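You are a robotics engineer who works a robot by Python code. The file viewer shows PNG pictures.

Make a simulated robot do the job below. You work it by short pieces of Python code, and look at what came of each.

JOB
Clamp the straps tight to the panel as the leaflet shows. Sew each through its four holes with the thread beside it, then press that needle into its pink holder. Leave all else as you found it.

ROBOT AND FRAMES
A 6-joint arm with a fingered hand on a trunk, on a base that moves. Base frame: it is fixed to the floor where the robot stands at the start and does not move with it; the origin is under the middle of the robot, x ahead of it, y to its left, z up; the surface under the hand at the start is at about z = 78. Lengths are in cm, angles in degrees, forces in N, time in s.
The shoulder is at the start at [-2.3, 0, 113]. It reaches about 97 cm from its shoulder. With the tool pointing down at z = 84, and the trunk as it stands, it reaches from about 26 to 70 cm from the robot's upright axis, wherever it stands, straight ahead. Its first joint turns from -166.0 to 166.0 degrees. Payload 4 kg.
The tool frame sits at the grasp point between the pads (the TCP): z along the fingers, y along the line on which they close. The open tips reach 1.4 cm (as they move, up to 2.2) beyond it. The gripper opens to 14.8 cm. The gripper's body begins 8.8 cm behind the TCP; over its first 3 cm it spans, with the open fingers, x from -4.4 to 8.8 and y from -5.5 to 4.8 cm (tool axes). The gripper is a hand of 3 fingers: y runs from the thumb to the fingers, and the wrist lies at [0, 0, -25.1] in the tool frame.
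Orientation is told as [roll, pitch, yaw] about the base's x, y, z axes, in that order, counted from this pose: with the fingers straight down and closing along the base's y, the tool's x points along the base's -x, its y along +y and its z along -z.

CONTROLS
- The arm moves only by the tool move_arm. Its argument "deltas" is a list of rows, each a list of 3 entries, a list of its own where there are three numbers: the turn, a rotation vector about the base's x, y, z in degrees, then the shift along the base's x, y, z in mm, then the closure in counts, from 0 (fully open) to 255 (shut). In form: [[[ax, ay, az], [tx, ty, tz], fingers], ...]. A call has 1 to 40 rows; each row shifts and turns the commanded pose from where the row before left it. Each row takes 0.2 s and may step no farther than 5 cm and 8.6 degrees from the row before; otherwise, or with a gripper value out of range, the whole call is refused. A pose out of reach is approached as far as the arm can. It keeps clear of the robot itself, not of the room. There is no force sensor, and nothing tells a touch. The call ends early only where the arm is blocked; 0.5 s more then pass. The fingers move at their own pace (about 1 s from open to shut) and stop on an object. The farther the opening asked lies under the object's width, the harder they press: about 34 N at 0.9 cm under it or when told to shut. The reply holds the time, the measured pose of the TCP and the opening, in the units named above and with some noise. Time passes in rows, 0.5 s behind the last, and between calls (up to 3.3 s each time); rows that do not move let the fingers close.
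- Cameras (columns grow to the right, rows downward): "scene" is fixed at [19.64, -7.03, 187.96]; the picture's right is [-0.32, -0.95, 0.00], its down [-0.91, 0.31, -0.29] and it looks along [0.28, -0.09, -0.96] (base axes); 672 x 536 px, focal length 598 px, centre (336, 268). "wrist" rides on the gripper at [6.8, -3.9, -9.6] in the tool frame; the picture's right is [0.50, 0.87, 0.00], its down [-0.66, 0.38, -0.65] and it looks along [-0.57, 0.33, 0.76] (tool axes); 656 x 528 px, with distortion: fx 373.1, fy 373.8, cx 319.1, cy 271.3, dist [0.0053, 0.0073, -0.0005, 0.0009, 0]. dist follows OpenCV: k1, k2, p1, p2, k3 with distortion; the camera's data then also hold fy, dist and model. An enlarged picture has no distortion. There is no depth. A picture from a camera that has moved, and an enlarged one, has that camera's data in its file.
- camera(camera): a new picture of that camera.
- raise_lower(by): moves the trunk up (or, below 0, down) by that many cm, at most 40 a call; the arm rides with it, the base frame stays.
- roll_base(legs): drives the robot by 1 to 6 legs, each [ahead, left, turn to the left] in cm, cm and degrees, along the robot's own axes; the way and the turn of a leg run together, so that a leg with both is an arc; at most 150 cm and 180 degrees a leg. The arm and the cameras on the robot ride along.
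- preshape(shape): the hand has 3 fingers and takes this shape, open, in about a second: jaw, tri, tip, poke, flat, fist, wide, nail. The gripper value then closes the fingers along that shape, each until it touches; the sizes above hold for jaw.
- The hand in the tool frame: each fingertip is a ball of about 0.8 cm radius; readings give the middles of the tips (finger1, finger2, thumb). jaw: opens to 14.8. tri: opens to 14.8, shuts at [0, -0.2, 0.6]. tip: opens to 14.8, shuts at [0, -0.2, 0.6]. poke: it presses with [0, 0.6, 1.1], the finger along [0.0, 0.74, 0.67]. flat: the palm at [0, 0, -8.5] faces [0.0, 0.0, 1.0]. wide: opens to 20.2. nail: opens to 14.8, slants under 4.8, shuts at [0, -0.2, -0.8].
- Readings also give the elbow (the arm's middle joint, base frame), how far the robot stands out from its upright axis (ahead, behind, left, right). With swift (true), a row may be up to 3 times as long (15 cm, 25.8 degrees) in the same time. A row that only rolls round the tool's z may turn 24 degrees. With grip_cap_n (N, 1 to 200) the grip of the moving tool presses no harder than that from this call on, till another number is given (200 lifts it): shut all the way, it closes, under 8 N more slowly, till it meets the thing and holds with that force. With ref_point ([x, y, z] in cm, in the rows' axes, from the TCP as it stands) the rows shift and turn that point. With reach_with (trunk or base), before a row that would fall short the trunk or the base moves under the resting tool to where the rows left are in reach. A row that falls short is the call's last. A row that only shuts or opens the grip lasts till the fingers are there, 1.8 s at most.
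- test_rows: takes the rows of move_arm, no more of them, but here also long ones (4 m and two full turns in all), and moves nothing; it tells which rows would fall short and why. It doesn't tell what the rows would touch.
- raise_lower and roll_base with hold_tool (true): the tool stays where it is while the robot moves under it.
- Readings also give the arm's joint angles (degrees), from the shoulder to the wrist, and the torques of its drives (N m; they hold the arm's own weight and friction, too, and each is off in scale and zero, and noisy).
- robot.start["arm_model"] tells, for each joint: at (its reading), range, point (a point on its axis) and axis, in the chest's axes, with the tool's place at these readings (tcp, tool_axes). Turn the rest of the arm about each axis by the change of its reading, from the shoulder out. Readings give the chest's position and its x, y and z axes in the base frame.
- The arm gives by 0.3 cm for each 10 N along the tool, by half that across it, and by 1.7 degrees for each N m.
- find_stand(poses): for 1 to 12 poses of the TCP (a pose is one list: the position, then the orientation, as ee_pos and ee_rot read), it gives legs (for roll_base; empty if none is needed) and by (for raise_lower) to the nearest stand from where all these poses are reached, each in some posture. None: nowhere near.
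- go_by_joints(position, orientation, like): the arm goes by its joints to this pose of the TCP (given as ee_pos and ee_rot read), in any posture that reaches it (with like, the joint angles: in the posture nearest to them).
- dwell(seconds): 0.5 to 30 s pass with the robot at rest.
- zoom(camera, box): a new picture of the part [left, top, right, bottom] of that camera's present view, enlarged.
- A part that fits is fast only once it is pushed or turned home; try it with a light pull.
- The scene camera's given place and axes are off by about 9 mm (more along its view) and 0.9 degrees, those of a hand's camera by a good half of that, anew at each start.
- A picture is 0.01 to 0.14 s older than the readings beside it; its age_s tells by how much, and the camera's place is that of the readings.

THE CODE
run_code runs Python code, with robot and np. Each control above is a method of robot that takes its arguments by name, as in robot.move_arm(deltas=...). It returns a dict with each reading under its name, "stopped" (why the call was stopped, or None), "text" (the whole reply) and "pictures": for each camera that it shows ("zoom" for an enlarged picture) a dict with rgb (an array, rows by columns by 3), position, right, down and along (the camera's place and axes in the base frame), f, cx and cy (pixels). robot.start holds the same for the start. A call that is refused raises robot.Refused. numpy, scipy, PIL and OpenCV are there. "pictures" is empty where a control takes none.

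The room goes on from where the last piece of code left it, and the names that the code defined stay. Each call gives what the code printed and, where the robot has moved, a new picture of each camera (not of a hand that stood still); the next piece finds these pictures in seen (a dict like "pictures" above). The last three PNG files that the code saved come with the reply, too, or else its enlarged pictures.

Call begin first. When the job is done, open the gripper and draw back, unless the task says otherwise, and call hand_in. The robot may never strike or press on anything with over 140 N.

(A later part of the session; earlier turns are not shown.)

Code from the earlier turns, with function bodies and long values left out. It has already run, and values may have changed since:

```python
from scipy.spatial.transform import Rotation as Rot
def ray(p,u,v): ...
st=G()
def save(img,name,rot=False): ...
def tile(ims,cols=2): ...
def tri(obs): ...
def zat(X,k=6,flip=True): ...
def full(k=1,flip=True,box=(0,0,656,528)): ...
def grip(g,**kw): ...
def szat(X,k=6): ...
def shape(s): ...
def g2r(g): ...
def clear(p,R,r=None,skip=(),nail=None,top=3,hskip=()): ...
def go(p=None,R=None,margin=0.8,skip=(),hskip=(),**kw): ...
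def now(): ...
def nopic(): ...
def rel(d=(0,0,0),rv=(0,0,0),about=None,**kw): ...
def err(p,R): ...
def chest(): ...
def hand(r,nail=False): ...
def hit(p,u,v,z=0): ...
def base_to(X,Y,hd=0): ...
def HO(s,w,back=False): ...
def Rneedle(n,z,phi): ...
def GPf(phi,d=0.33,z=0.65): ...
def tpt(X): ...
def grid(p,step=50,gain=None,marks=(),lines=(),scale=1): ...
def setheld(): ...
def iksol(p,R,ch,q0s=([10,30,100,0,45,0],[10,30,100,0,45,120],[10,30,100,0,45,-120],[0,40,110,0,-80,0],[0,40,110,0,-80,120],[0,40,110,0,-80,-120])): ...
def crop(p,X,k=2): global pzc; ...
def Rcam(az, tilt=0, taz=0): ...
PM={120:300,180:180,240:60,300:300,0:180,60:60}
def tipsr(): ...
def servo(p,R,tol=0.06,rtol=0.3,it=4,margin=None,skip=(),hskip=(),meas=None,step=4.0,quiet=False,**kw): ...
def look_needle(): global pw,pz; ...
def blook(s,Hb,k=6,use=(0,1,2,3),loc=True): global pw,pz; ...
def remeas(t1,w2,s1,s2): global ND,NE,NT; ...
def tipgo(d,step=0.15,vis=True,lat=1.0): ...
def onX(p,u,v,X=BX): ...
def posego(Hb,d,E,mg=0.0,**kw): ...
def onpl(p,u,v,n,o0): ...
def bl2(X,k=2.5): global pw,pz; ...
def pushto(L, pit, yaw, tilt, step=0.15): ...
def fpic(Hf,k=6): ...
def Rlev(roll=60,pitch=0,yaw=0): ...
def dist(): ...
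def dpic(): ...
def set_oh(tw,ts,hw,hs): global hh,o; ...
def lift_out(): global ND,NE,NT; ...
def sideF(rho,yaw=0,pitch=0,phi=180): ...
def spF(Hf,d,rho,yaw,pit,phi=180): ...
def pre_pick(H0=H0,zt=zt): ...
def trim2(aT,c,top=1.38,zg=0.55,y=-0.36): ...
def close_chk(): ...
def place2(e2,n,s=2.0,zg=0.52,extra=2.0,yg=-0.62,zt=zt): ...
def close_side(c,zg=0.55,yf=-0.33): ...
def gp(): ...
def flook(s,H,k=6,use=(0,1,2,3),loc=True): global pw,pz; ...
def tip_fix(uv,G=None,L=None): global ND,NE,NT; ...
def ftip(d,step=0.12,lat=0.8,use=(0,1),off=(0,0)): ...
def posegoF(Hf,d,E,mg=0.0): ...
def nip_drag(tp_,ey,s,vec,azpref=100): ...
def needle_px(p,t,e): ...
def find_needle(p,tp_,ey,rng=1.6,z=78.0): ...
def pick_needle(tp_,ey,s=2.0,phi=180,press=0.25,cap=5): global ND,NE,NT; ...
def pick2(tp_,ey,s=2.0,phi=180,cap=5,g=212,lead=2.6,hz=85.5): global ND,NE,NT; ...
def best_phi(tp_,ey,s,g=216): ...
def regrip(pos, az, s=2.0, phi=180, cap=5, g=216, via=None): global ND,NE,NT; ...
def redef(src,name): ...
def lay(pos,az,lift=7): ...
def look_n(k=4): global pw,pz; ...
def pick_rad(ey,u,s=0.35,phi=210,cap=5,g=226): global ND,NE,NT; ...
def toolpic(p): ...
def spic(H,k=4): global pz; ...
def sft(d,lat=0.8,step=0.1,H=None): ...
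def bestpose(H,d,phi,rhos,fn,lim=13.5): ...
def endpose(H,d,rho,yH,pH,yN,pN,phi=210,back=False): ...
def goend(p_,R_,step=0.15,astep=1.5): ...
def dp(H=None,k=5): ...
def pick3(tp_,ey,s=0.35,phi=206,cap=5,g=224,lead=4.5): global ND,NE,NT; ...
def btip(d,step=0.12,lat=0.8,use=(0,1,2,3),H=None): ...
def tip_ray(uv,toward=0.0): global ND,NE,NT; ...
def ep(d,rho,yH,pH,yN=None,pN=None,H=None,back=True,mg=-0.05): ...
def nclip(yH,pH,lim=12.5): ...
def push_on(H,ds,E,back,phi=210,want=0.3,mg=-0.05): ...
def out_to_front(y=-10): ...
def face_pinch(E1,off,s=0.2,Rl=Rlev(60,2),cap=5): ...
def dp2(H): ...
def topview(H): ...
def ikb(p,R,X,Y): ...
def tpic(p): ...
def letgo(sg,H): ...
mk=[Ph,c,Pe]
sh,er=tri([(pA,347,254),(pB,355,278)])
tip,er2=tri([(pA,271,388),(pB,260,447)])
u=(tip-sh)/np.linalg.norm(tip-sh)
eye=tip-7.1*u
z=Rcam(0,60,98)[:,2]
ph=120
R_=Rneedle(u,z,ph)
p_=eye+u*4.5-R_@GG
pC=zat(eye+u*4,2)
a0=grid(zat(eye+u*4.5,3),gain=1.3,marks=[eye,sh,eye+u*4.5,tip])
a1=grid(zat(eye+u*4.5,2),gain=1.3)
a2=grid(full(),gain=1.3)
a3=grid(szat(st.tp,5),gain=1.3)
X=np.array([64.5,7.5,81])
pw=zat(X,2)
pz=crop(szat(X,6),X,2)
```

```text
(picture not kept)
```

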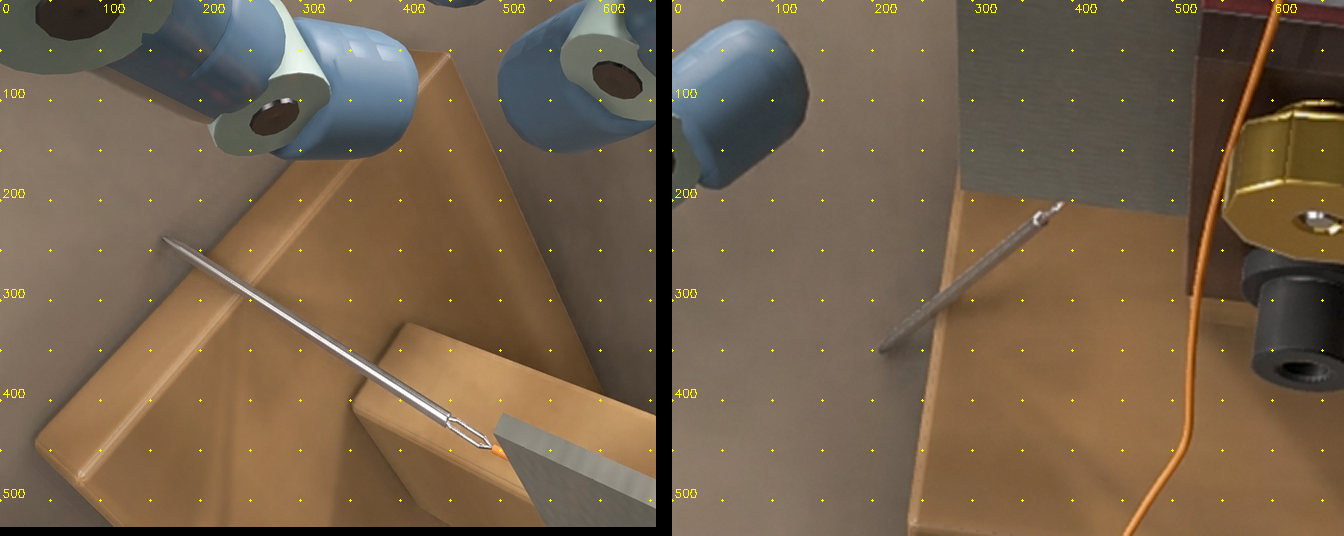

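```python
sh,er=tri([(pw,448,419),(pz,368,218)]); tip,er2=tri([(pw,163,238),(pz,208,352)]); print(sh,er,tip,er2,np.linalg.norm(tip-sh))
u=(tip-sh)/np.linalg.norm(tip-sh); eye=tip-7.1*u; print(u,eye)
for nail in (True,False):
  res=[]
  for s in (2,2.5,3,3.5,4):
    c=eye+u*s
    for ph in (0,60,120,180,240,300):
        for tilt in (45,55,65):
            for taz in (70,90,110):
                z=Rcam(0,tilt,taz)[:,2]; R_=Rneedle(u,z,ph); p_=c-R_@(GPf(PM[ph],0.22,0)*[1,1,0]+[0,0,-0.5 if nail else 0.7]); cl=clear(p_,R_,r=1.8,nail=nail,top=1)[0]; res.append((cl[0],s,ph,tilt,taz,cl[1:],round(abs(R_[:,2]@u),2),round(np.linalg.norm(Rot.from_matrix(R_@st.tR.T).as_rotvec(degrees=True)))))
  res.sort(reverse=True); print(*res[:10],sep='\n')
```

```text
[64.186  7.003 83.918] [0.034, 0.034] [63.992  9.558 78.097] [0.01, 0.01] 6.360421495367075
[-0.031  0.402 -0.915] [64.208  6.706 84.595]
(0.71, 2, 240, 45, 110, ('PJ', 'f12'), np.float64(0.37), 152)
(0.71, 2, 120, 45, 110, ('PJ', 'th2'), np.float64(0.37), 36)
(0.71, 2, 0, 45, 110, ('PJ', 'f22'), np.float64(0.37), 89)
(0.69, 2.5, 240, 45, 110, ('jigbase', 'thtip'), np.float64(0.37), 152)
(0.69, 2.5, 120, 45, 110, ('jigbase', 'f2tip'), np.float64(0.37), 36)
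(0.69, 2.5, 0, 45, 110, ('jigbase', 'f1tip'), np.float64(0.37), 89)
(0.54, 2.5, 300, 45, 70, ('PJ', 'f20'), np.float64(0.39), 156)
(0.54, 2.5, 180, 45, 70, ('PJ', 'f10'), np.float64(0.39), 88)
(0.54, 2.5, 60, 45, 70, ('PJ', 'th0'), np.float64(0.39), 44)
(0.54, 2, 240, 55, 110, ('PJ', 'f12'), np.float64(0.21), 152)
(0.61, 2, 240, 55, 70, ('jigbase', 'thtip'), np.float64(0.22), 147)
(0.61, 2, 120, 55, 70, ('jigbase', 'f2tip'), np.float64(0.22), 35)
(0.61, 2, 0, 55, 70, ('jigbase', 'f1tip'), np.float64(0.22), 96)
(0.53, 2, 240, 45, 70, ('postL', 'f1tip'), np.float64(0.39), 145)
(0.53, 2, 120, 45, 70, ('postL', 'thtip'), np.float64(0.39), 36)
(0.53, 2, 0, 45, 70, ('postL', 'f2tip'), np.float64(0.39), 98)
(0.52, 2.5, 240, 45, 90, ('jigbase', 'thtip'), np.float64(0.36), 149)
(0.52, 2.5, 120, 45, 90, ('jigbase', 'f2tip'), np.float64(0.36), 33)
(0.52, 2.5, 0, 45, 90, ('jigbase', 'f1tip'), np.float64(0.36), 93)
(0.52, 2, 240, 45, 90, ('PJ', 'f1tip'), np.float64(0.36), 149)
at 8731 s; pictures: none, as the robot has not moved
```

```python
ph=120; z=Rcam(0,45,110)[:,2]; R_=Rneedle(u,z,ph); GG=GPf(PM[ph],0.22,0)*[1,1,0]+[0,0,-0.55]; p_=eye+u*2.3-R_@GG
Pf=p_-z*13; print(clear(Pf,R_,r=8.5,nail=True)); go(Pf,R_,quiet=True,step=2); shape('nail'); grip(216,grip_cap_n=5)
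go(p_-z*3,R_,quiet=True,step=1.5,margin=0.4); servo(p_-z*3,R_,it=1); print(st.last['joint angles'])
X=eye+u*3; pw=zat(X,2); pz=crop(szat(X,6),X,2); mk=[eye,sh,eye+u*2.3,tip]; nopic(); save(tile([grid(pw,gain=1.3,marks=mk),grid(pz,gain=1.3,marks=mk)]),'a.png')
```

```text
[(3.5, 'PJ', 'thtip'), (4.91, 'rails', 'f2tip'), (6.39, 'GL', 'thtip')]
Traceback (most recent call last):
  File "code695", line 3, in <module>
    go(p_-z*3,R_,quiet=True,step=1.5,margin=0.4); servo(p_-z*3,R_,it=1); print(st.last['joint angles'])
    ~~^^^^^^^^^^^^^^^^^^^^^^^^^^^^^^^^^^^^^^^^^^
  File "code30", line 48, in go
    if c[0]<margin: raise RuntimeError('clearance %s'%(c,))
                    ^^^^^^^^^^^^^^^^^^^^^^^^^^^^^^^^^^^^^^^
RuntimeError: clearance (-0.15, 'PJ', 'thtip')
at 8740 s; pictures: scene, wrist
```

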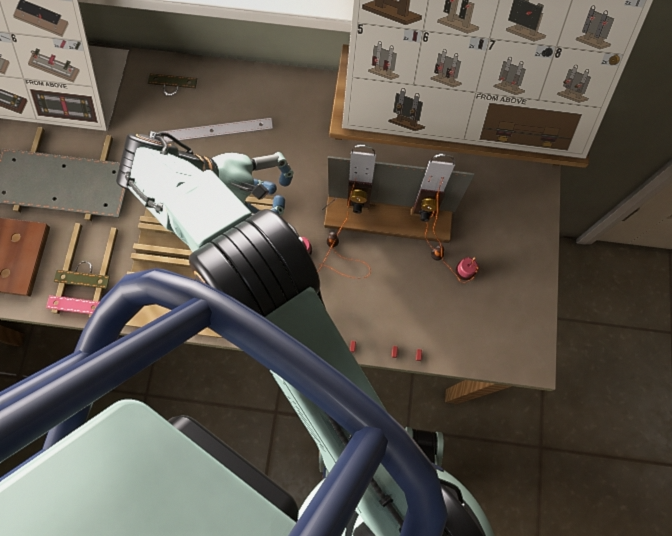

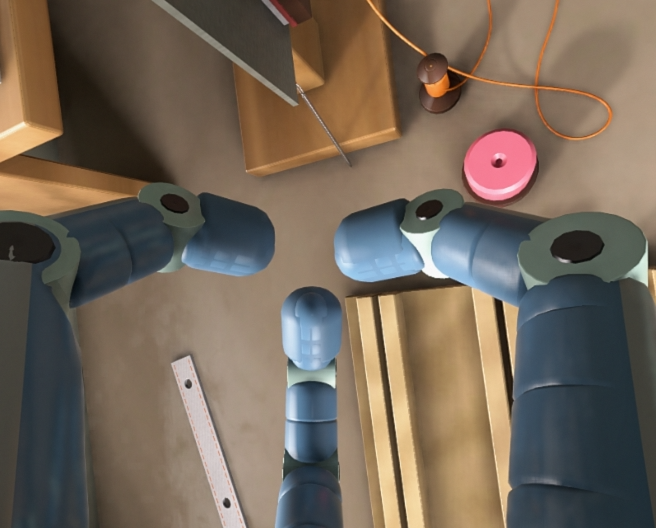

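```python
ap=np.array([-0.15,1,0.25]); print([clear(p_+ap*k,R_,top=1)[0] for k in (0,0.5,1,2,3,4)])
go(p_+ap*3.5,R_,quiet=True,step=1.5,margin=0.4); servo(p_+ap*3,R_,it=1); print(st.last['joint angles'])
X=eye+u*3; pw=zat(X,2); pz=crop(szat(X,6),X,2); mk=[eye,sh,eye+u*2.3,tip]; nopic(); save(tile([grid(pw,gain=1.3,marks=mk),grid(pz,gain=1.3,marks=mk)]),'a.png')
```

```text
[(0.75, 'jigbase', 'f2tip'), (0.77, 'PJ', 'th2'), (0.64, 'PJ', 'th2'), (0.49, 'PJ', 'th2'), (0.8, 'PJ', 'thtip'), (1.3, 'rails', 'f21')]
servo 1 at [64.   10.3  82.92] err [ 0.04  0.02 -0.05] [-0.08  0.09  0.15] w 2.2
[-35.7, 54.1, 0.0, 80.0, -52.2, 68.3, -61.6]
at 8747 s; pictures: scene, wrist, z.png, a.png
```

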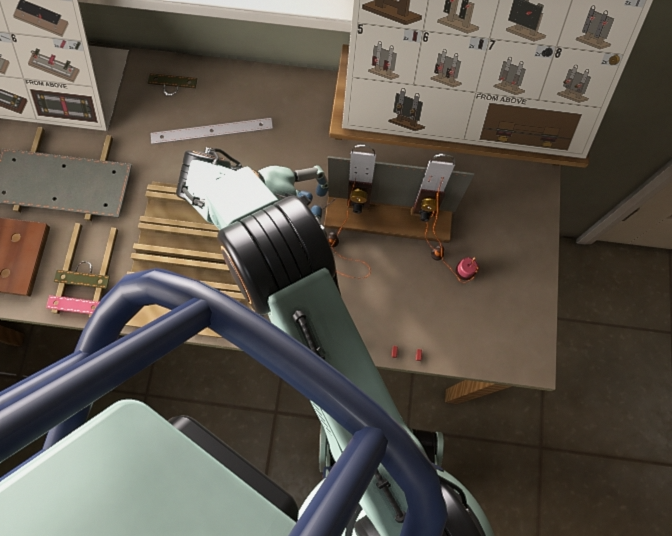

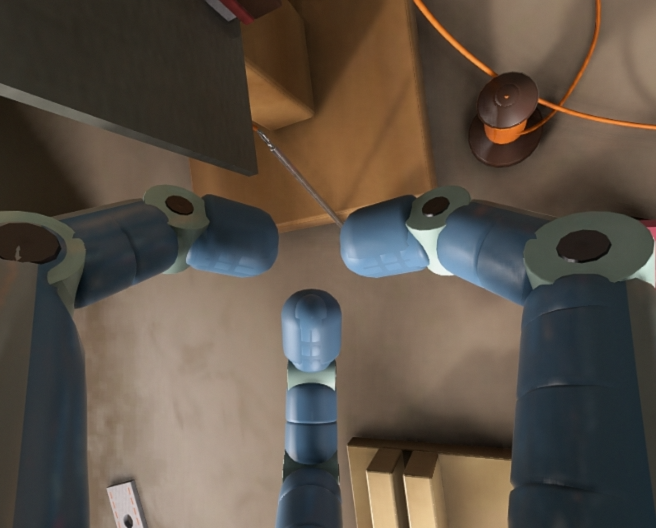

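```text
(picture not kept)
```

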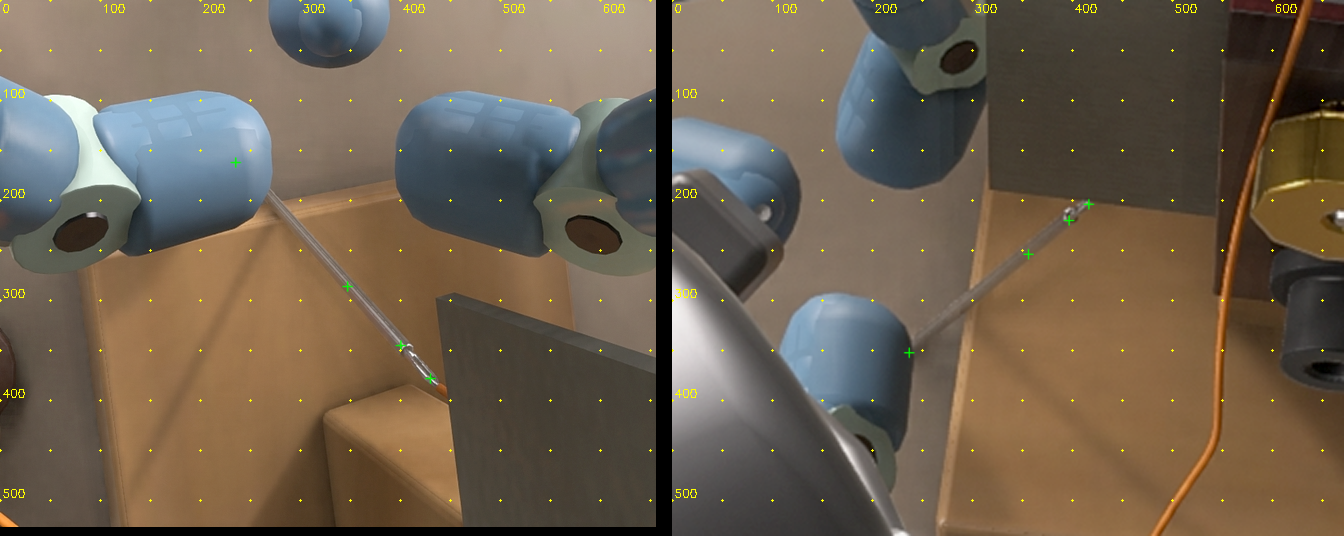

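```python
def ndist(p,R,a,b,r=None):
    H,N=hand(g2r(st.g) if r is None else r,st.shape=='nail'); X=H[:,:3]@R.T+p; v=b-a; t=np.clip((X-a)@v/(v@v),0,1); d=np.linalg.norm(X-a-t[:,None]*v,axis=1)-H[:,3]-0.12; return round(d.min(),2),N[d.argmin()]
for sh_ in (0,0.2):
    print([ndist(p_+[sh_,0,0]+ap*k,R_,eye,tip) for k in (0,0.5,1,1.5,2,2.5,3)])
ds=[ndist(p_+[0.05,0,0]+ap*k,R_,eye,tip)[0] for k in (0,0.5,1,1.5,2,2.5,3)]
if min(ds)>0.05:
    servo(p_+[0.05,0,0],R_,it=1,step=0.35); a0=grid(zat(eye+u*2.3,2),gain=1.3,marks=mk)
    grip(255,grip_cap_n=5); robot.dwell(seconds=0.5); now(); print(tipsr())
    rel([0.2,1.5,0.6],step=0.3); rel([0.8,3.0,0.6],step=0.6); now(); print(tipsr()); a2=grid(full(),gain=1.3); a3=grid(szat(st.tp,5),gain=1.3); nopic(); save(tile([a0,a2,a3]),'a.png')
```

```text
[(np.float64(0.32), 'thtip'), (np.float64(0.34), 'thtip'), (np.float64(0.43), 'thtip'), (np.float64(0.67), 'thtip'), (np.float64(1.01), 'thtip'), (np.float64(1.41), 'thtip'), (np.float64(1.85), 'thtip')]
[(np.float64(0.52), 'thtip'), (np.float64(0.52), 'thtip'), (np.float64(0.61), 'thtip'), (np.float64(0.82), 'thtip'), (np.float64(1.13), 'thtip'), (np.float64(1.51), 'thtip'), (np.float64(1.93), 'thtip')]
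servo 1 at [64.67  7.32 82.29] err [-0.14  0.01 -0.17] [-0.11  0.11  0.18] w 2.2
([0.88, 0.79, 0.9], [-0.8, -0.83, -0.87])
([0.88, 0.79, 0.9], [-0.8, -0.83, -0.87])
at 8761 s; pictures: scene, wrist, z.png, a.png
```

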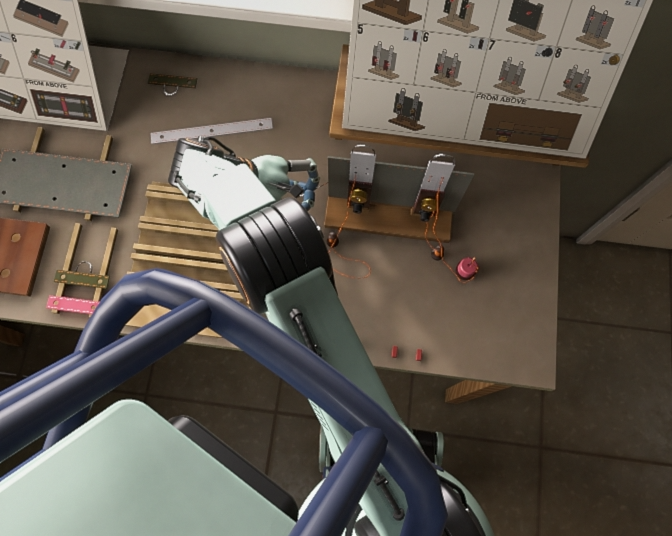

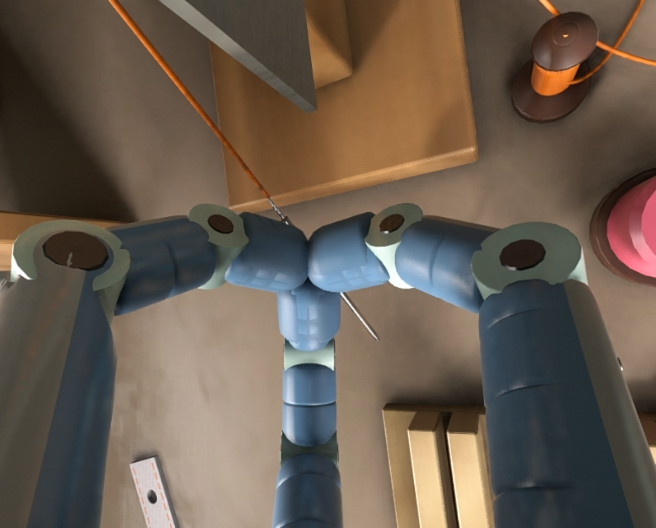

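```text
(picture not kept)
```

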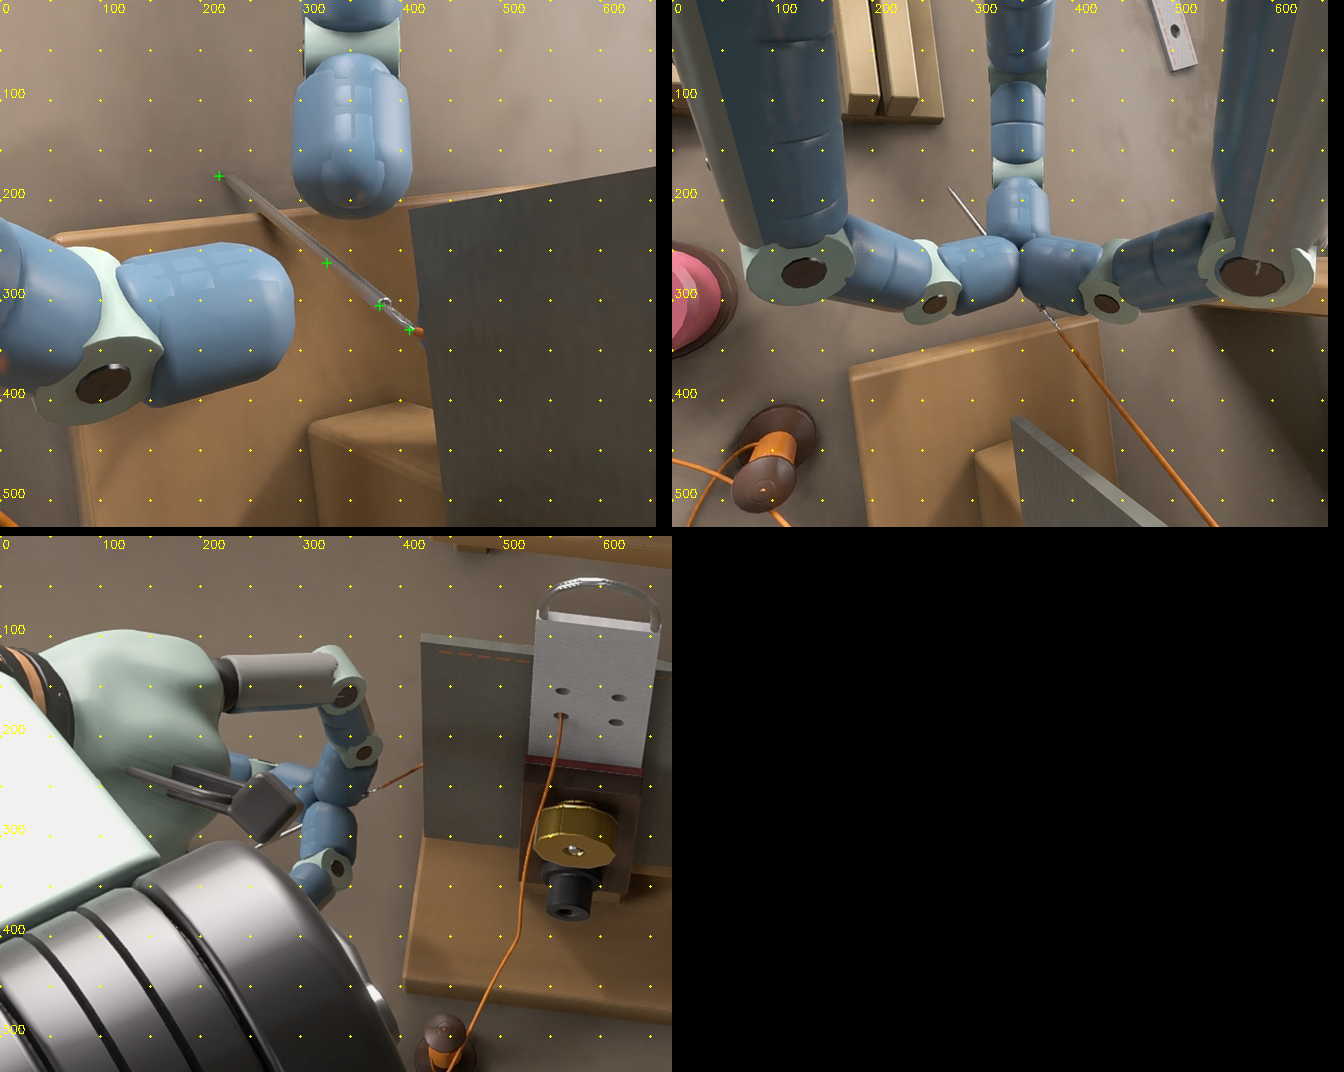

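```python
from scipy.optimize import least_squares
def fit_held(p,uv_t,uv_e,G):
    q=[]
    for uv in (uv_t,uv_e):
        o_,r=ray(p,*uv); q.append((p['tR'].T@(o_-p['tp']),p['tR'].T@r))
    def f(x):
        t=q[0][0]+q[0][1]*x[0]; e=q[1][0]+q[1][1]*x[1]; n=(t-e)/np.linalg.norm(t-e); return np.r_[3*(np.linalg.norm(t-e)-7.1),np.cross(G-e,n)]
    x=least_squares(f,[13,10]).x; t=q[0][0]+q[0][1]*x[0]; e=q[1][0]+q[1][1]*x[1]; return t,e,(t-e)/np.linalg.norm(t-e)
p=full(); NT,NE,ND=fit_held(p,(277,187),(386,328),GG*[1,1,0]+[0,0,-0.7]); setheld(); print(NT,NE,ND)
Hb=HO('L','LO',True)
def dl():
    now(); print('drawn %.1f'%np.linalg.norm(tpt(NE)-Hb),tipsr(),st.last['joint angles']); return grid(szat(np.array([58,4,84]),4.5),gain=1.3)[:,170:500]
ims=[dl()]
go([68,18,88],Rneedle([0,1,0],[0,-0.3,-1],120),quiet=True,step=1,astep=4); ims.append(dl())
go([67,27,92],Rneedle([0,1,0],[0.15,0.1,-1],120),quiet=True,step=1,astep=4); ims.append(dl())
go([66,33,96],Rneedle([0,1,0],[0.35,0.3,-1],120),quiet=True,step=1,astep=4); ims.append(dl()); nopic(); save(tile(ims,4),'a.png')
```

```text
[-1.88   3.903 -0.34 ] [ 1.765 -2.172 -0.806] [-0.513  0.856  0.066]
drawn 13.5 ([0.88, 0.79, 0.9], [-0.8, -0.83, -0.87]) [-35.8, 56.1, 0.0, 74.2, -51.0, 70.8, -64.8]
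drawn 15.0 ([0.88, 0.79, 0.9], [-0.8, -0.83, -0.87]) [-30.0, 53.5, 0.0, 57.8, -19.2, 71.4, -80.2]
drawn 21.5 ([0.88, 0.79, 0.9], [-0.8, -0.83, -0.87]) [-32.2, 42.3, 0.0, 72.2, -5.9, 48.0, -83.6]
drawn 26.7 ([0.88, 0.79, 0.9], [-0.8, -0.83, -0.87]) [-36.4, 36.2, 0.0, 81.5, -6.2, 30.9, -81.3]
at 8769 s; pictures: scene, wrist, z.png, a.png
```

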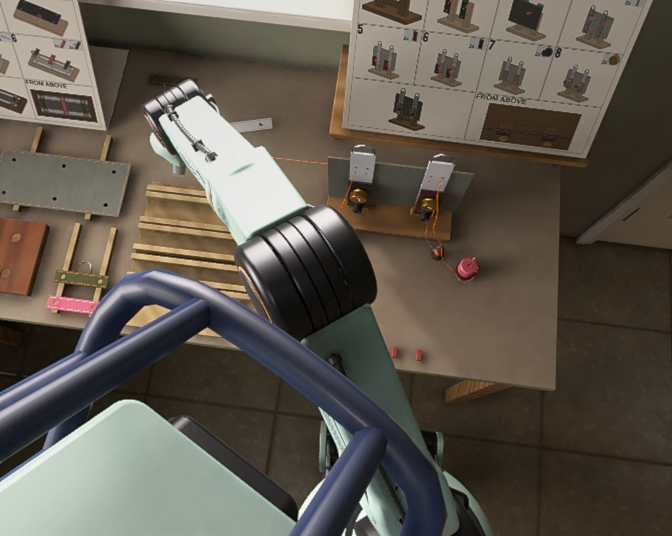

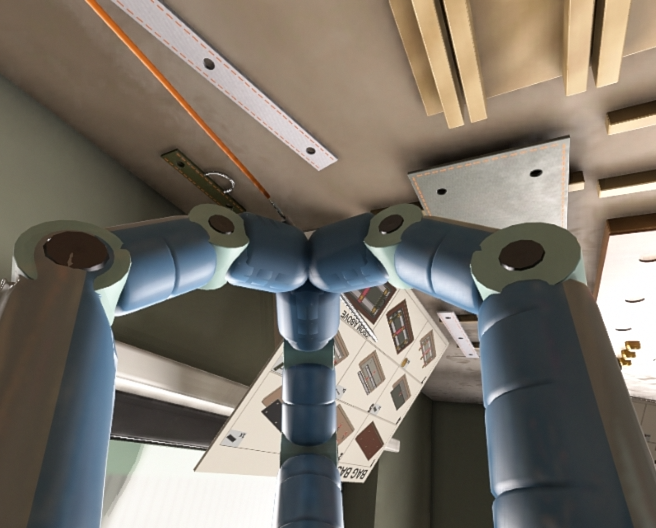

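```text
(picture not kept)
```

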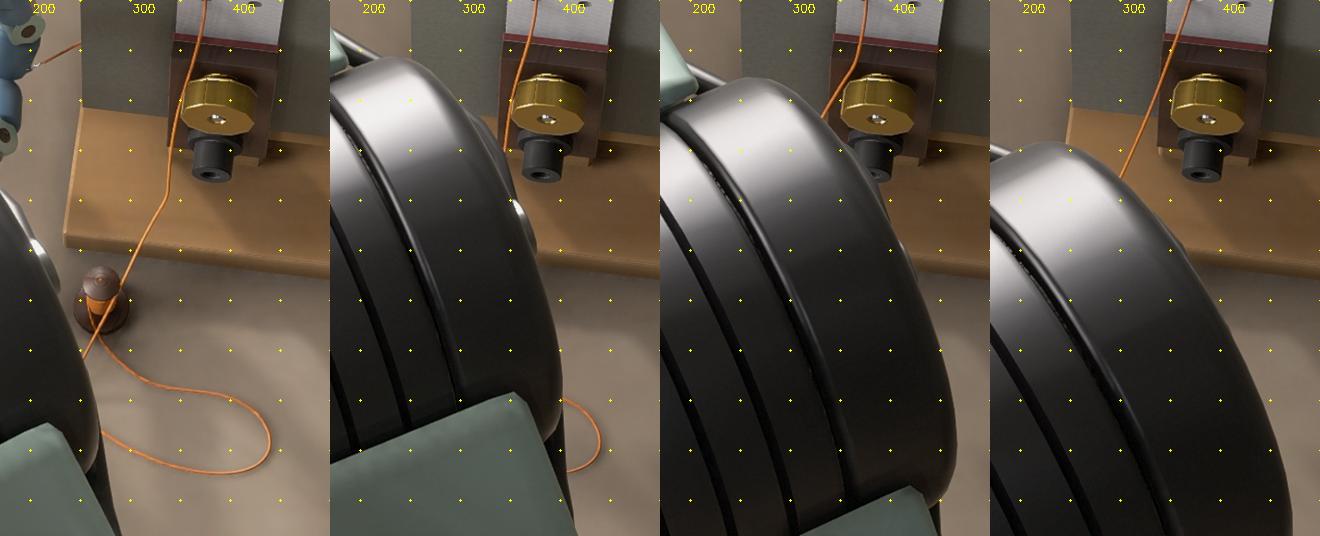

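```python
go([66.5,20,96],Rneedle([0,1,0],[0.1,0.0,-1],120),quiet=True,step=1.5,astep=4); base_to(14.3,2); 
now(); print(st.tp); nopic(); dl(); save(grid(szat(np.array([57,5,84]),4),gain=1.3),'a.png')
```

```text
base [14.04  2.26  0.  ] 2.0799999999999983 None
[66.259 31.976 95.965]
drawn 25.6 ([0.88, 0.79, 0.9], [-0.8, -0.83, -0.87]) [-28.4, 36.2, 0.0, 75.9, -8.3, 55.7, -85.8]
at 8776 s; pictures: scene, wrist, z.png, a.png
```

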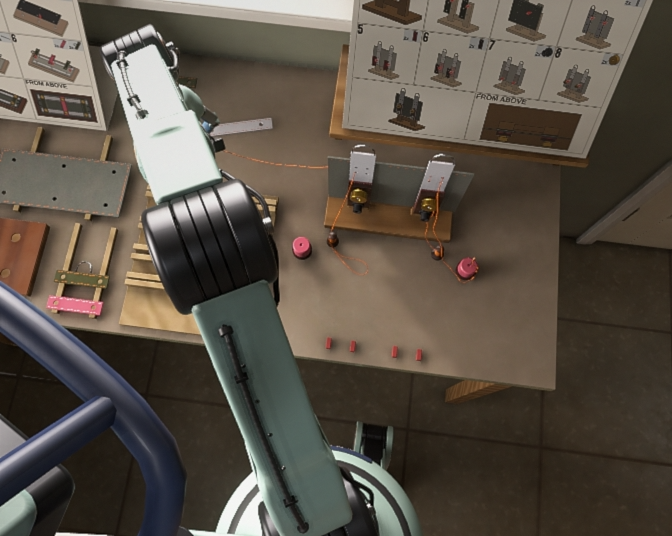

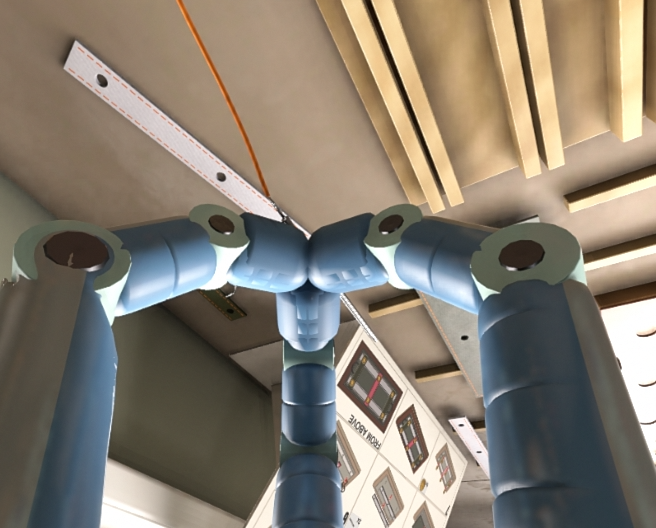

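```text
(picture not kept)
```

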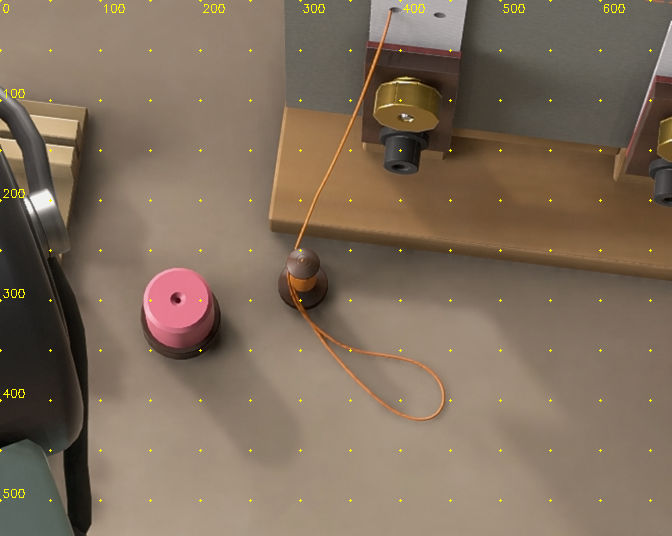

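```python
ims=[]
for P_,zz in (([65.5,38,97],[0.25,0.15,-1]),([65,44,97],[0.3,0.35,-1]),([64.5,48,97],[0.35,0.45,-1])):
    go(P_,Rneedle([0,1,0],zz,120),quiet=True,step=0.8,astep=4); ims.append(dl())
nopic(); save(tile(ims,4),'a.png')
```

```text
drawn 31.4 ([0.88, 0.79, 0.9], [-0.8, -0.83, -0.87]) [-32.7, 32.6, 0.0, 82.8, -8.2, 41.3, -81.4]
drawn 37.5 ([0.88, 0.79, 0.9], [-0.8, -0.83, -0.87]) [-34.8, 33.6, 0.0, 83.7, 1.5, 31.5, -88.4]
drawn 41.4 ([0.88, 0.79, 0.9], [-0.8, -0.83, -0.87]) [-37.2, 35.0, 0.0, 83.3, 4.2, 26.3, -89.6]
at 8784 s; pictures: scene, wrist, z.png, a.png
```

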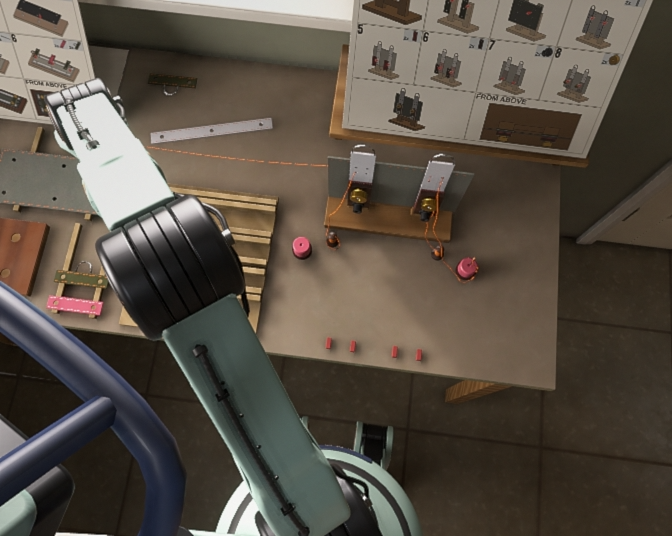

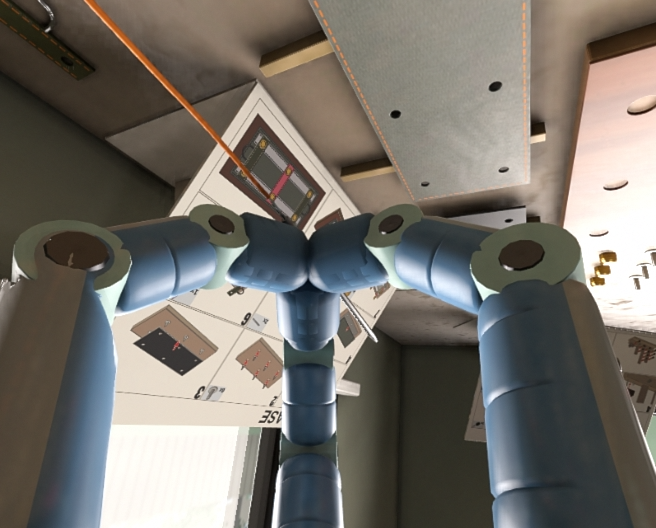

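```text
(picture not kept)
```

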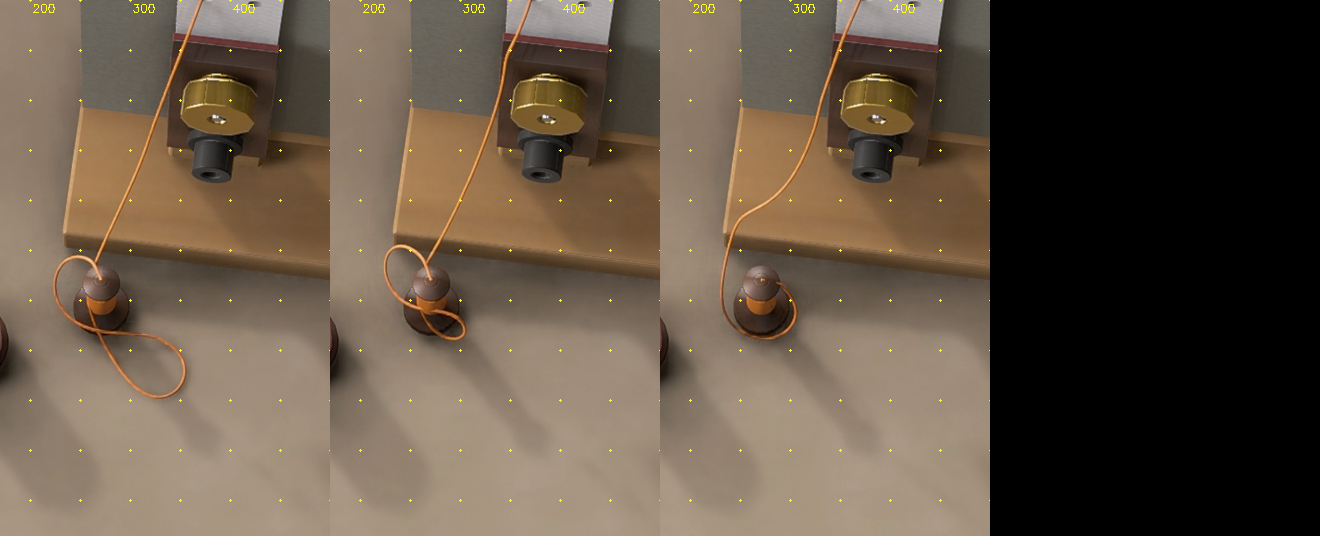

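```python
print(hit(seen['scene'],272,124,78),hit(seen['scene'],151,138,78))
go([68,34,92],Rneedle([-0.2,1,0],[0,0,-1],120),quiet=True,step=1.5,astep=4); go([69.5,27,85],Rneedle([-0.42,0.9,0],[0,0,-1],120),quiet=True,step=1.2,astep=4)
tL,eL=lay([70.3,24.0],115); print(tL,eL,st.last['joint angles'])
grip(200); nopic(); now(); p=full(); save(grid(p,gain=1.3,marks=[tL,eL]),'a.png')
```

```text
[ 85.115 -15.402  78.   ] [90.063  9.101 78.   ]
[67.286 30.495 78.   ] [70.269 24.07  78.   ] [-21.0, 48.4, 0.0, 70.3, -3.9, 53.3, -120.5]
at 8799 s; pictures: scene, wrist, z.png, a.png
```

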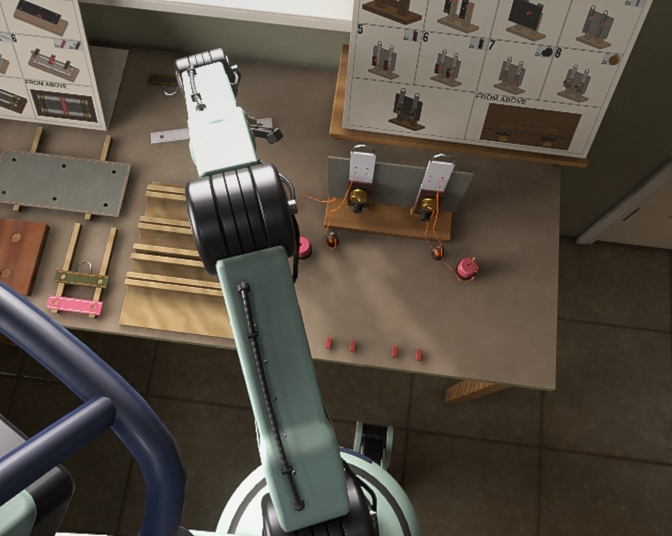

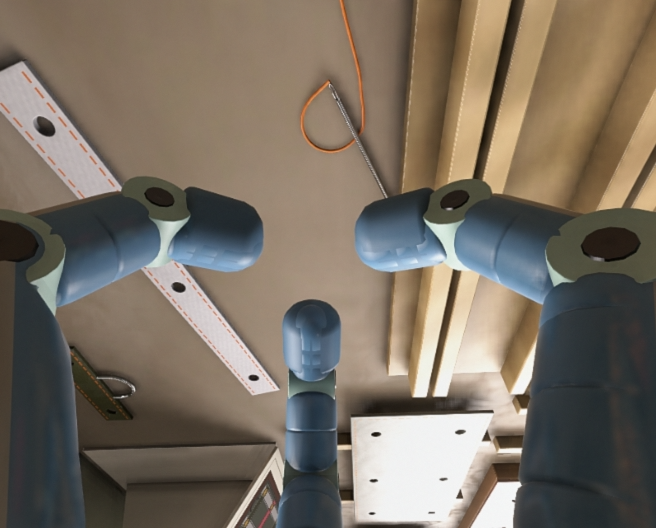

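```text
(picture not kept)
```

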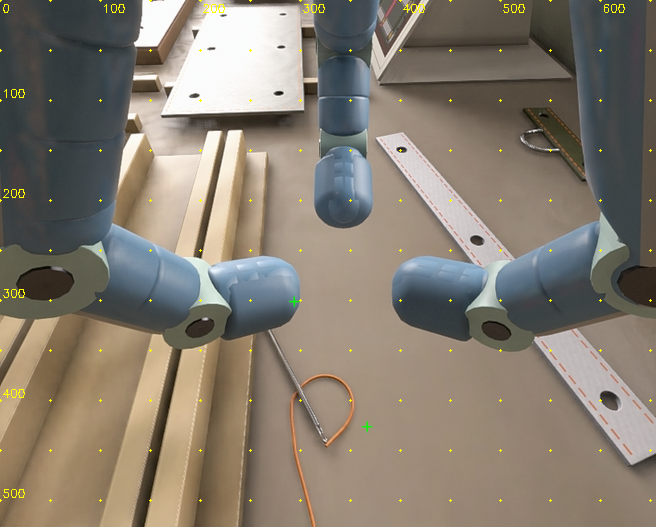

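```python
eL=hit(p,326,444,78); tL=eL+(hit(p,270,330,78)-eL)/np.linalg.norm(hit(p,270,330,78)-eL)*7.1; print(tL,eL,hit(p,376,135,78),hit(p,632,464,78),hit(p,268,155,78.8))
go([68,29,87],quiet=True); now(); p=full(); tL,eL=find_needle(p,tL,eL); ph=best_phi(tL,eL,4.2); print(ph)
ims=pick2(tL,eL,s=4.2,phi=ph,g=218)
nopic(); save(tile(ims),'a.png')
```

```text
[65.612 29.976 78.   ] [68.555 23.514 78.   ] [73.89  45.994 78.   ] [80.429 21.921 78.   ] [65.545 42.595 78.8  ]
needle tip [65.24 29.65 78.  ] eye [67.83 23.04 78.  ] score 23.6
120
needle tip [65.28 29.66 78.  ] eye [67.87 23.05 78.  ] score 23.4
needle tip [65.6  29.12 78.  ] eye [68.19 22.51 78.  ] score 24.6
v [0.055 0.021 0.   ]
(-1.98, 'rails', 'f12')
Traceback (most recent call last):
  File "code702", line 3, in <module>
    ims=pick2(tL,eL,s=4.2,phi=ph,g=218)
AssertionError: [(-1.98, 'rails', 'f12'), (-1.2, 'rack', 'f1tip'), (7.94, 'PJ', 'cam')]
at 8807 s; pictures: scene, wrist, 12411_zoom.png, 12415_zoom.png, 12420_zoom.png
```

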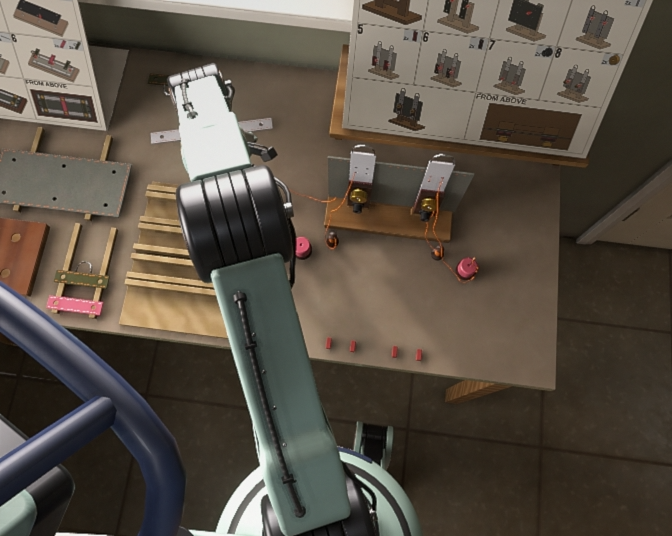

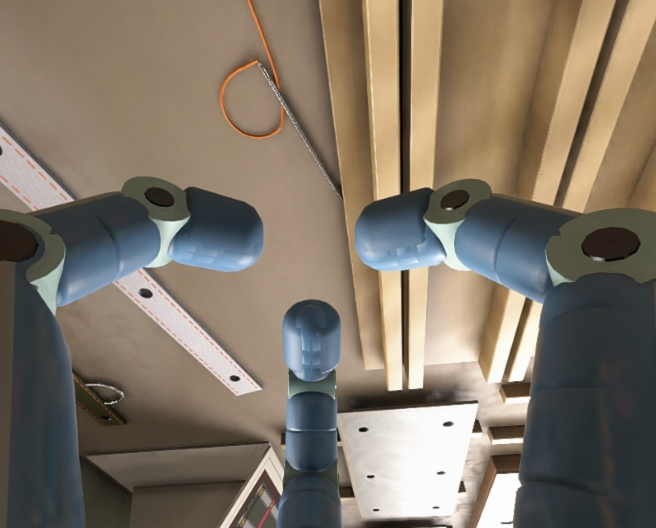

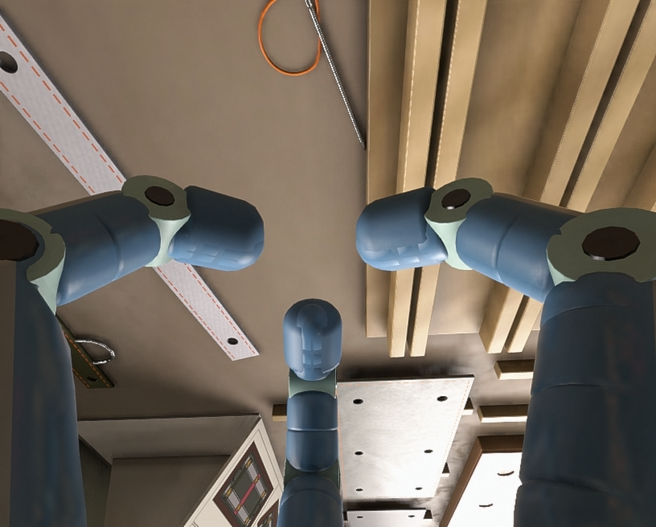

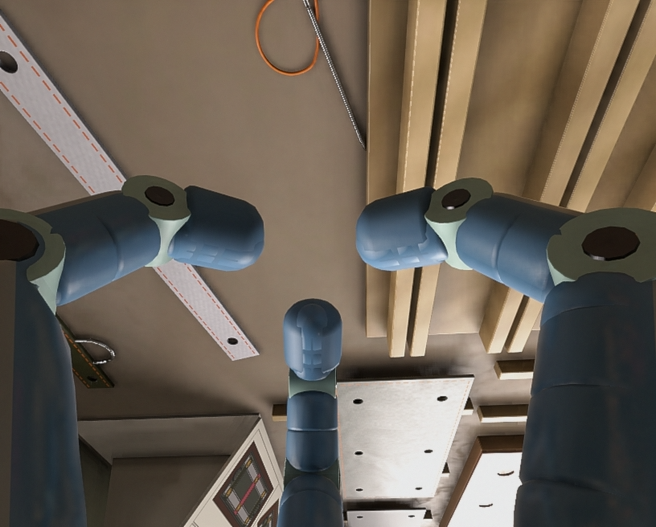

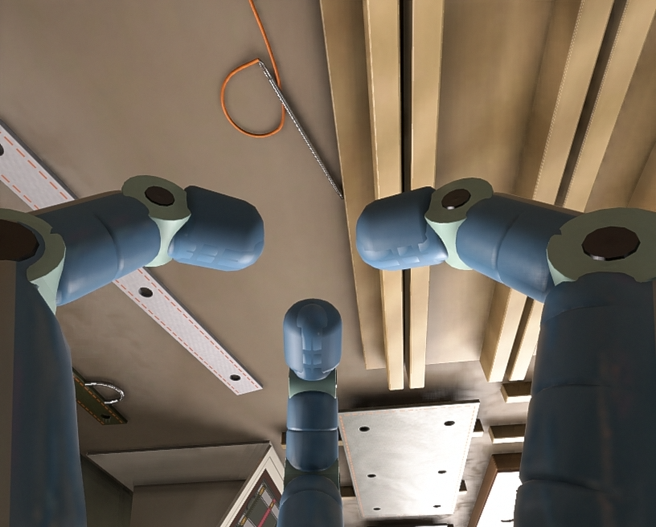

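```python
now(); p=full(); tL,eL=find_needle(p,np.array([65.6,29.12,78]),np.array([68.19,22.51,78])); u=(tL-eL)/7.1; res=[]
for s in (0.9,1.3,1.8):
    for ph in (0,60,120,180,240,300):
      for dph in (-15,0,15):
        for tilt in (0,5,9):
            R_=Rneedle(u,Rcam(0,tilt,0)[:,2],ph+dph); tg=np.r_[(eL+u*s)[:2],78.0]-R_@GPf(PM[ph],0.22,0); cl=clear(tg,R_,r=g2r(226),skip=('table',),top=1)[0]; res.append((cl[0],s,ph,dph,tilt,cl[1:]))
res=[r for r in res if r[2] in (60,120,180)]
for tl in (0,5,9): print(*sorted([r for r in res if r[4]==tl],reverse=True)[:4],sep='\n')
H,N=hand(g2r(226),True); print([(n,h.round(1).tolist()) for n,h in zip(N,H) if n.startswith('th')])
print(hit(p,253,400,80.6),hit(p,290,400,80.6),hit(p,325,400,78.8)); nopic(); save(grid(p,gain=1.3,marks=[tL,eL]),'a.png')
```

```text
needle tip [65.57 29.13 78.  ] eye [68.32 22.58 78.  ] score 24.6
(-0.38, 0.9, 180, -15, 0, ('rails', 'f21'))
(-0.38, 0.9, 60, -15, 0, ('rails', 'f11'))
(-0.54, 1.3, 180, -15, 0, ('rails', 'f21'))
(-0.54, 1.3, 60, -15, 0, ('rails', 'f11'))
(-0.23, 0.9, 180, -15, 5, ('rack', 'f2tip'))
(-0.23, 0.9, 60, -15, 5, ('rack', 'f1tip'))
(-0.38, 1.3, 180, -15, 5, ('rack', 'f2tip'))
(-0.38, 1.3, 60, -15, 5, ('rack', 'f1tip'))
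(-0.12, 0.9, 180, -15, 9, ('rack', 'f2tip'))
(-0.12, 0.9, 60, -15, 9, ('rack', 'f1tip'))
(-0.2, 0.9, 120, 15, 9, ('rack', 'f1tip'))
(-0.27, 1.3, 180, -15, 9, ('rack', 'f2tip'))
[('th0', [-0.0, -3.3, -8.8, 0.9]), ('th0', [-0.0, -3.7, -7.9, 0.9]), ('th0', [-0.0, -4.2, -7.0, 0.9]), ('th0', [-0.0, -4.6, -6.1, 0.9]), ('th0', [-0.0, -5.0, -5.1, 0.9]), ('th1', [-0.0, -5.4, -4.2, 0.9]), ('th1', [-0.0, -5.1, -3.7, 0.9]), ('th1', [-0.0, -4.7, -3.1, 0.9]), ('th1', [-0.0, -4.3, -2.6, 0.9]), ('th1', [-0.0, -4.0, -2.0, 0.9]), ('th2', [-0.0, -3.6, -1.5, 0.9]), ('th2', [-0.0, -3.2, -1.4, 0.9]), ('th2', [-0.0, -2.8, -1.2, 0.9]), ('th2', [-0.0, -2.4, -1.1, 0.9]), ('th2', [-0.0, -2.0, -0.9, 0.9]), ('thtip', [-0.0, -1.6, -0.8, 0.8]), ('thtip', [-0.0, -1.8, -0.5, 0.9]), ('thtip', [-0.0, -2.6, -0.8, 1.0])]
[63.071 25.162 80.6  ] [64.427 24.958 80.6  ] [65.769 25.412 78.8  ]
at 8811 s; pictures: scene, wrist, z.png, a.png
```

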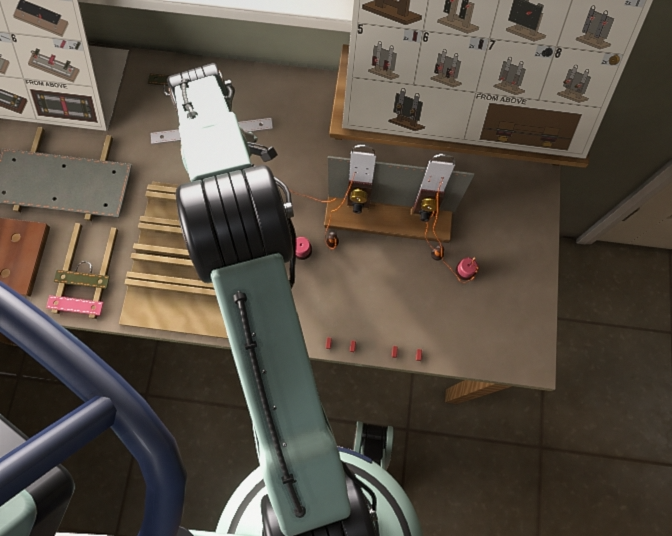

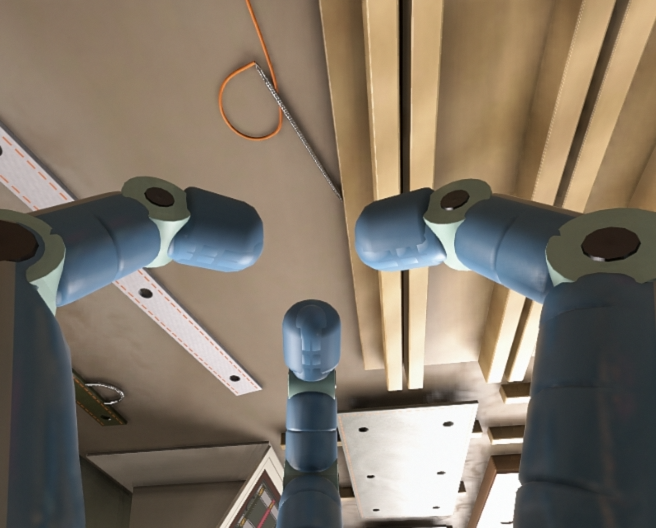

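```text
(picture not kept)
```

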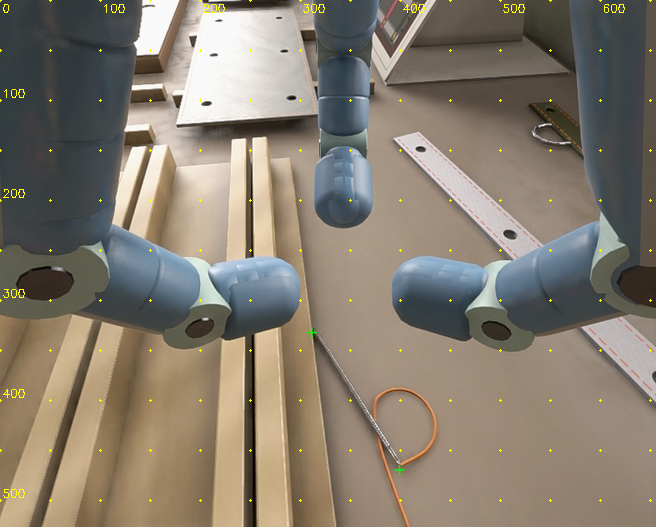

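```python
t1=hit(p,408,461,78); t2=hit(p,436,428,78); tc=hit(p,428,444,78); ut=(t2-t1)/np.linalg.norm(t2-t1); print(tc,ut)
res=[]
for ph in range(0,360,60):
    R_=Rneedle(ut,[0,0,-1],ph); tg=tc-R_@GPf(PM[ph],0.15,0); res.append((clear(tg,R_,r=g2r(228),skip=('table',),top=1)[0],ph,round(np.linalg.norm(Rot.from_matrix(R_@st.tR.T).as_rotvec(degrees=True))),iksol(tg,R_,chest())[0]))
print(*res,sep='\n')
```

```text
[69.726 23.304 78.   ] [0.826 0.564 0.   ]
((1.54, 'rack', 'th2'), 0, 163, ([-18.0, 54.0, 72.0, -4.0, 46.0, 78.0], 64))
((-0.22, 'rails', 'th1'), 60, 137, ([-18.0, 54.0, 72.0, -4.0, 46.0, 18.0], 64))
((1.54, 'rack', 'f12'), 120, 77, ([-18.0, 54.0, 72.0, -4.0, 46.0, -42.0], 64))
((-0.22, 'rails', 'f11'), 180, 17, ([-18.0, 54.0, 72.0, -4.0, 46.0, -102.0], 64))
((1.54, 'rack', 'f22'), 240, 43, ([-18.0, 54.0, 72.0, -4.0, 46.0, -162.0], 10))
((-0.22, 'rails', 'f21'), 300, 103, ([-18.0, 54.0, 72.0, -4.0, 46.0, 138.0], 34))
at 8811 s; pictures: none, as the robot has not moved
```

```python
R_=Rneedle(ut,[0,0,-1],120); tg=tc-R_@GPf(PM[120],0.1,0); st.held=None; st.g=228
go(tg+[0,0,2.0],R_,quiet=True,step=2,astep=8,margin=0.5); now(); d,rv_=err(tg+[0,0,0.6],R_); rel(d,rv_,step=0.7); now(); a0=grid(zat(tc,3),gain=1.3,marks=[tc,eL]); d=tg-st.tp
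rel([d[0]*0.7,d[1]*0.7,d[2]-0.3],step=0.3); grip(255,grip_cap_n=4); now(); print(st.tp,tipsr())
rel([2.2,1.3,0],step=0.3); rel([2.3,1.2,0.5],step=0.4); now(); print(st.tp); a1=grid(full(),gain=1.3)
grip(215); rel([0,0,3],step=1); grip(200); go([70,27,87],Rneedle([-0.94,0.34,0],[0,0,-1],206),quiet=True,astep=8); now(); p=full(); nopic(); save(tile([a0,a1,grid(p,gain=1.3)]),'a.png')
```

```text
[69.773 23.238 78.266] ([0.86, 0.78, 0.58], [-0.46, -0.5, -0.45])
[74.209 25.645 78.271]
at 8835 s; pictures: scene, wrist, z.png, a.png
```

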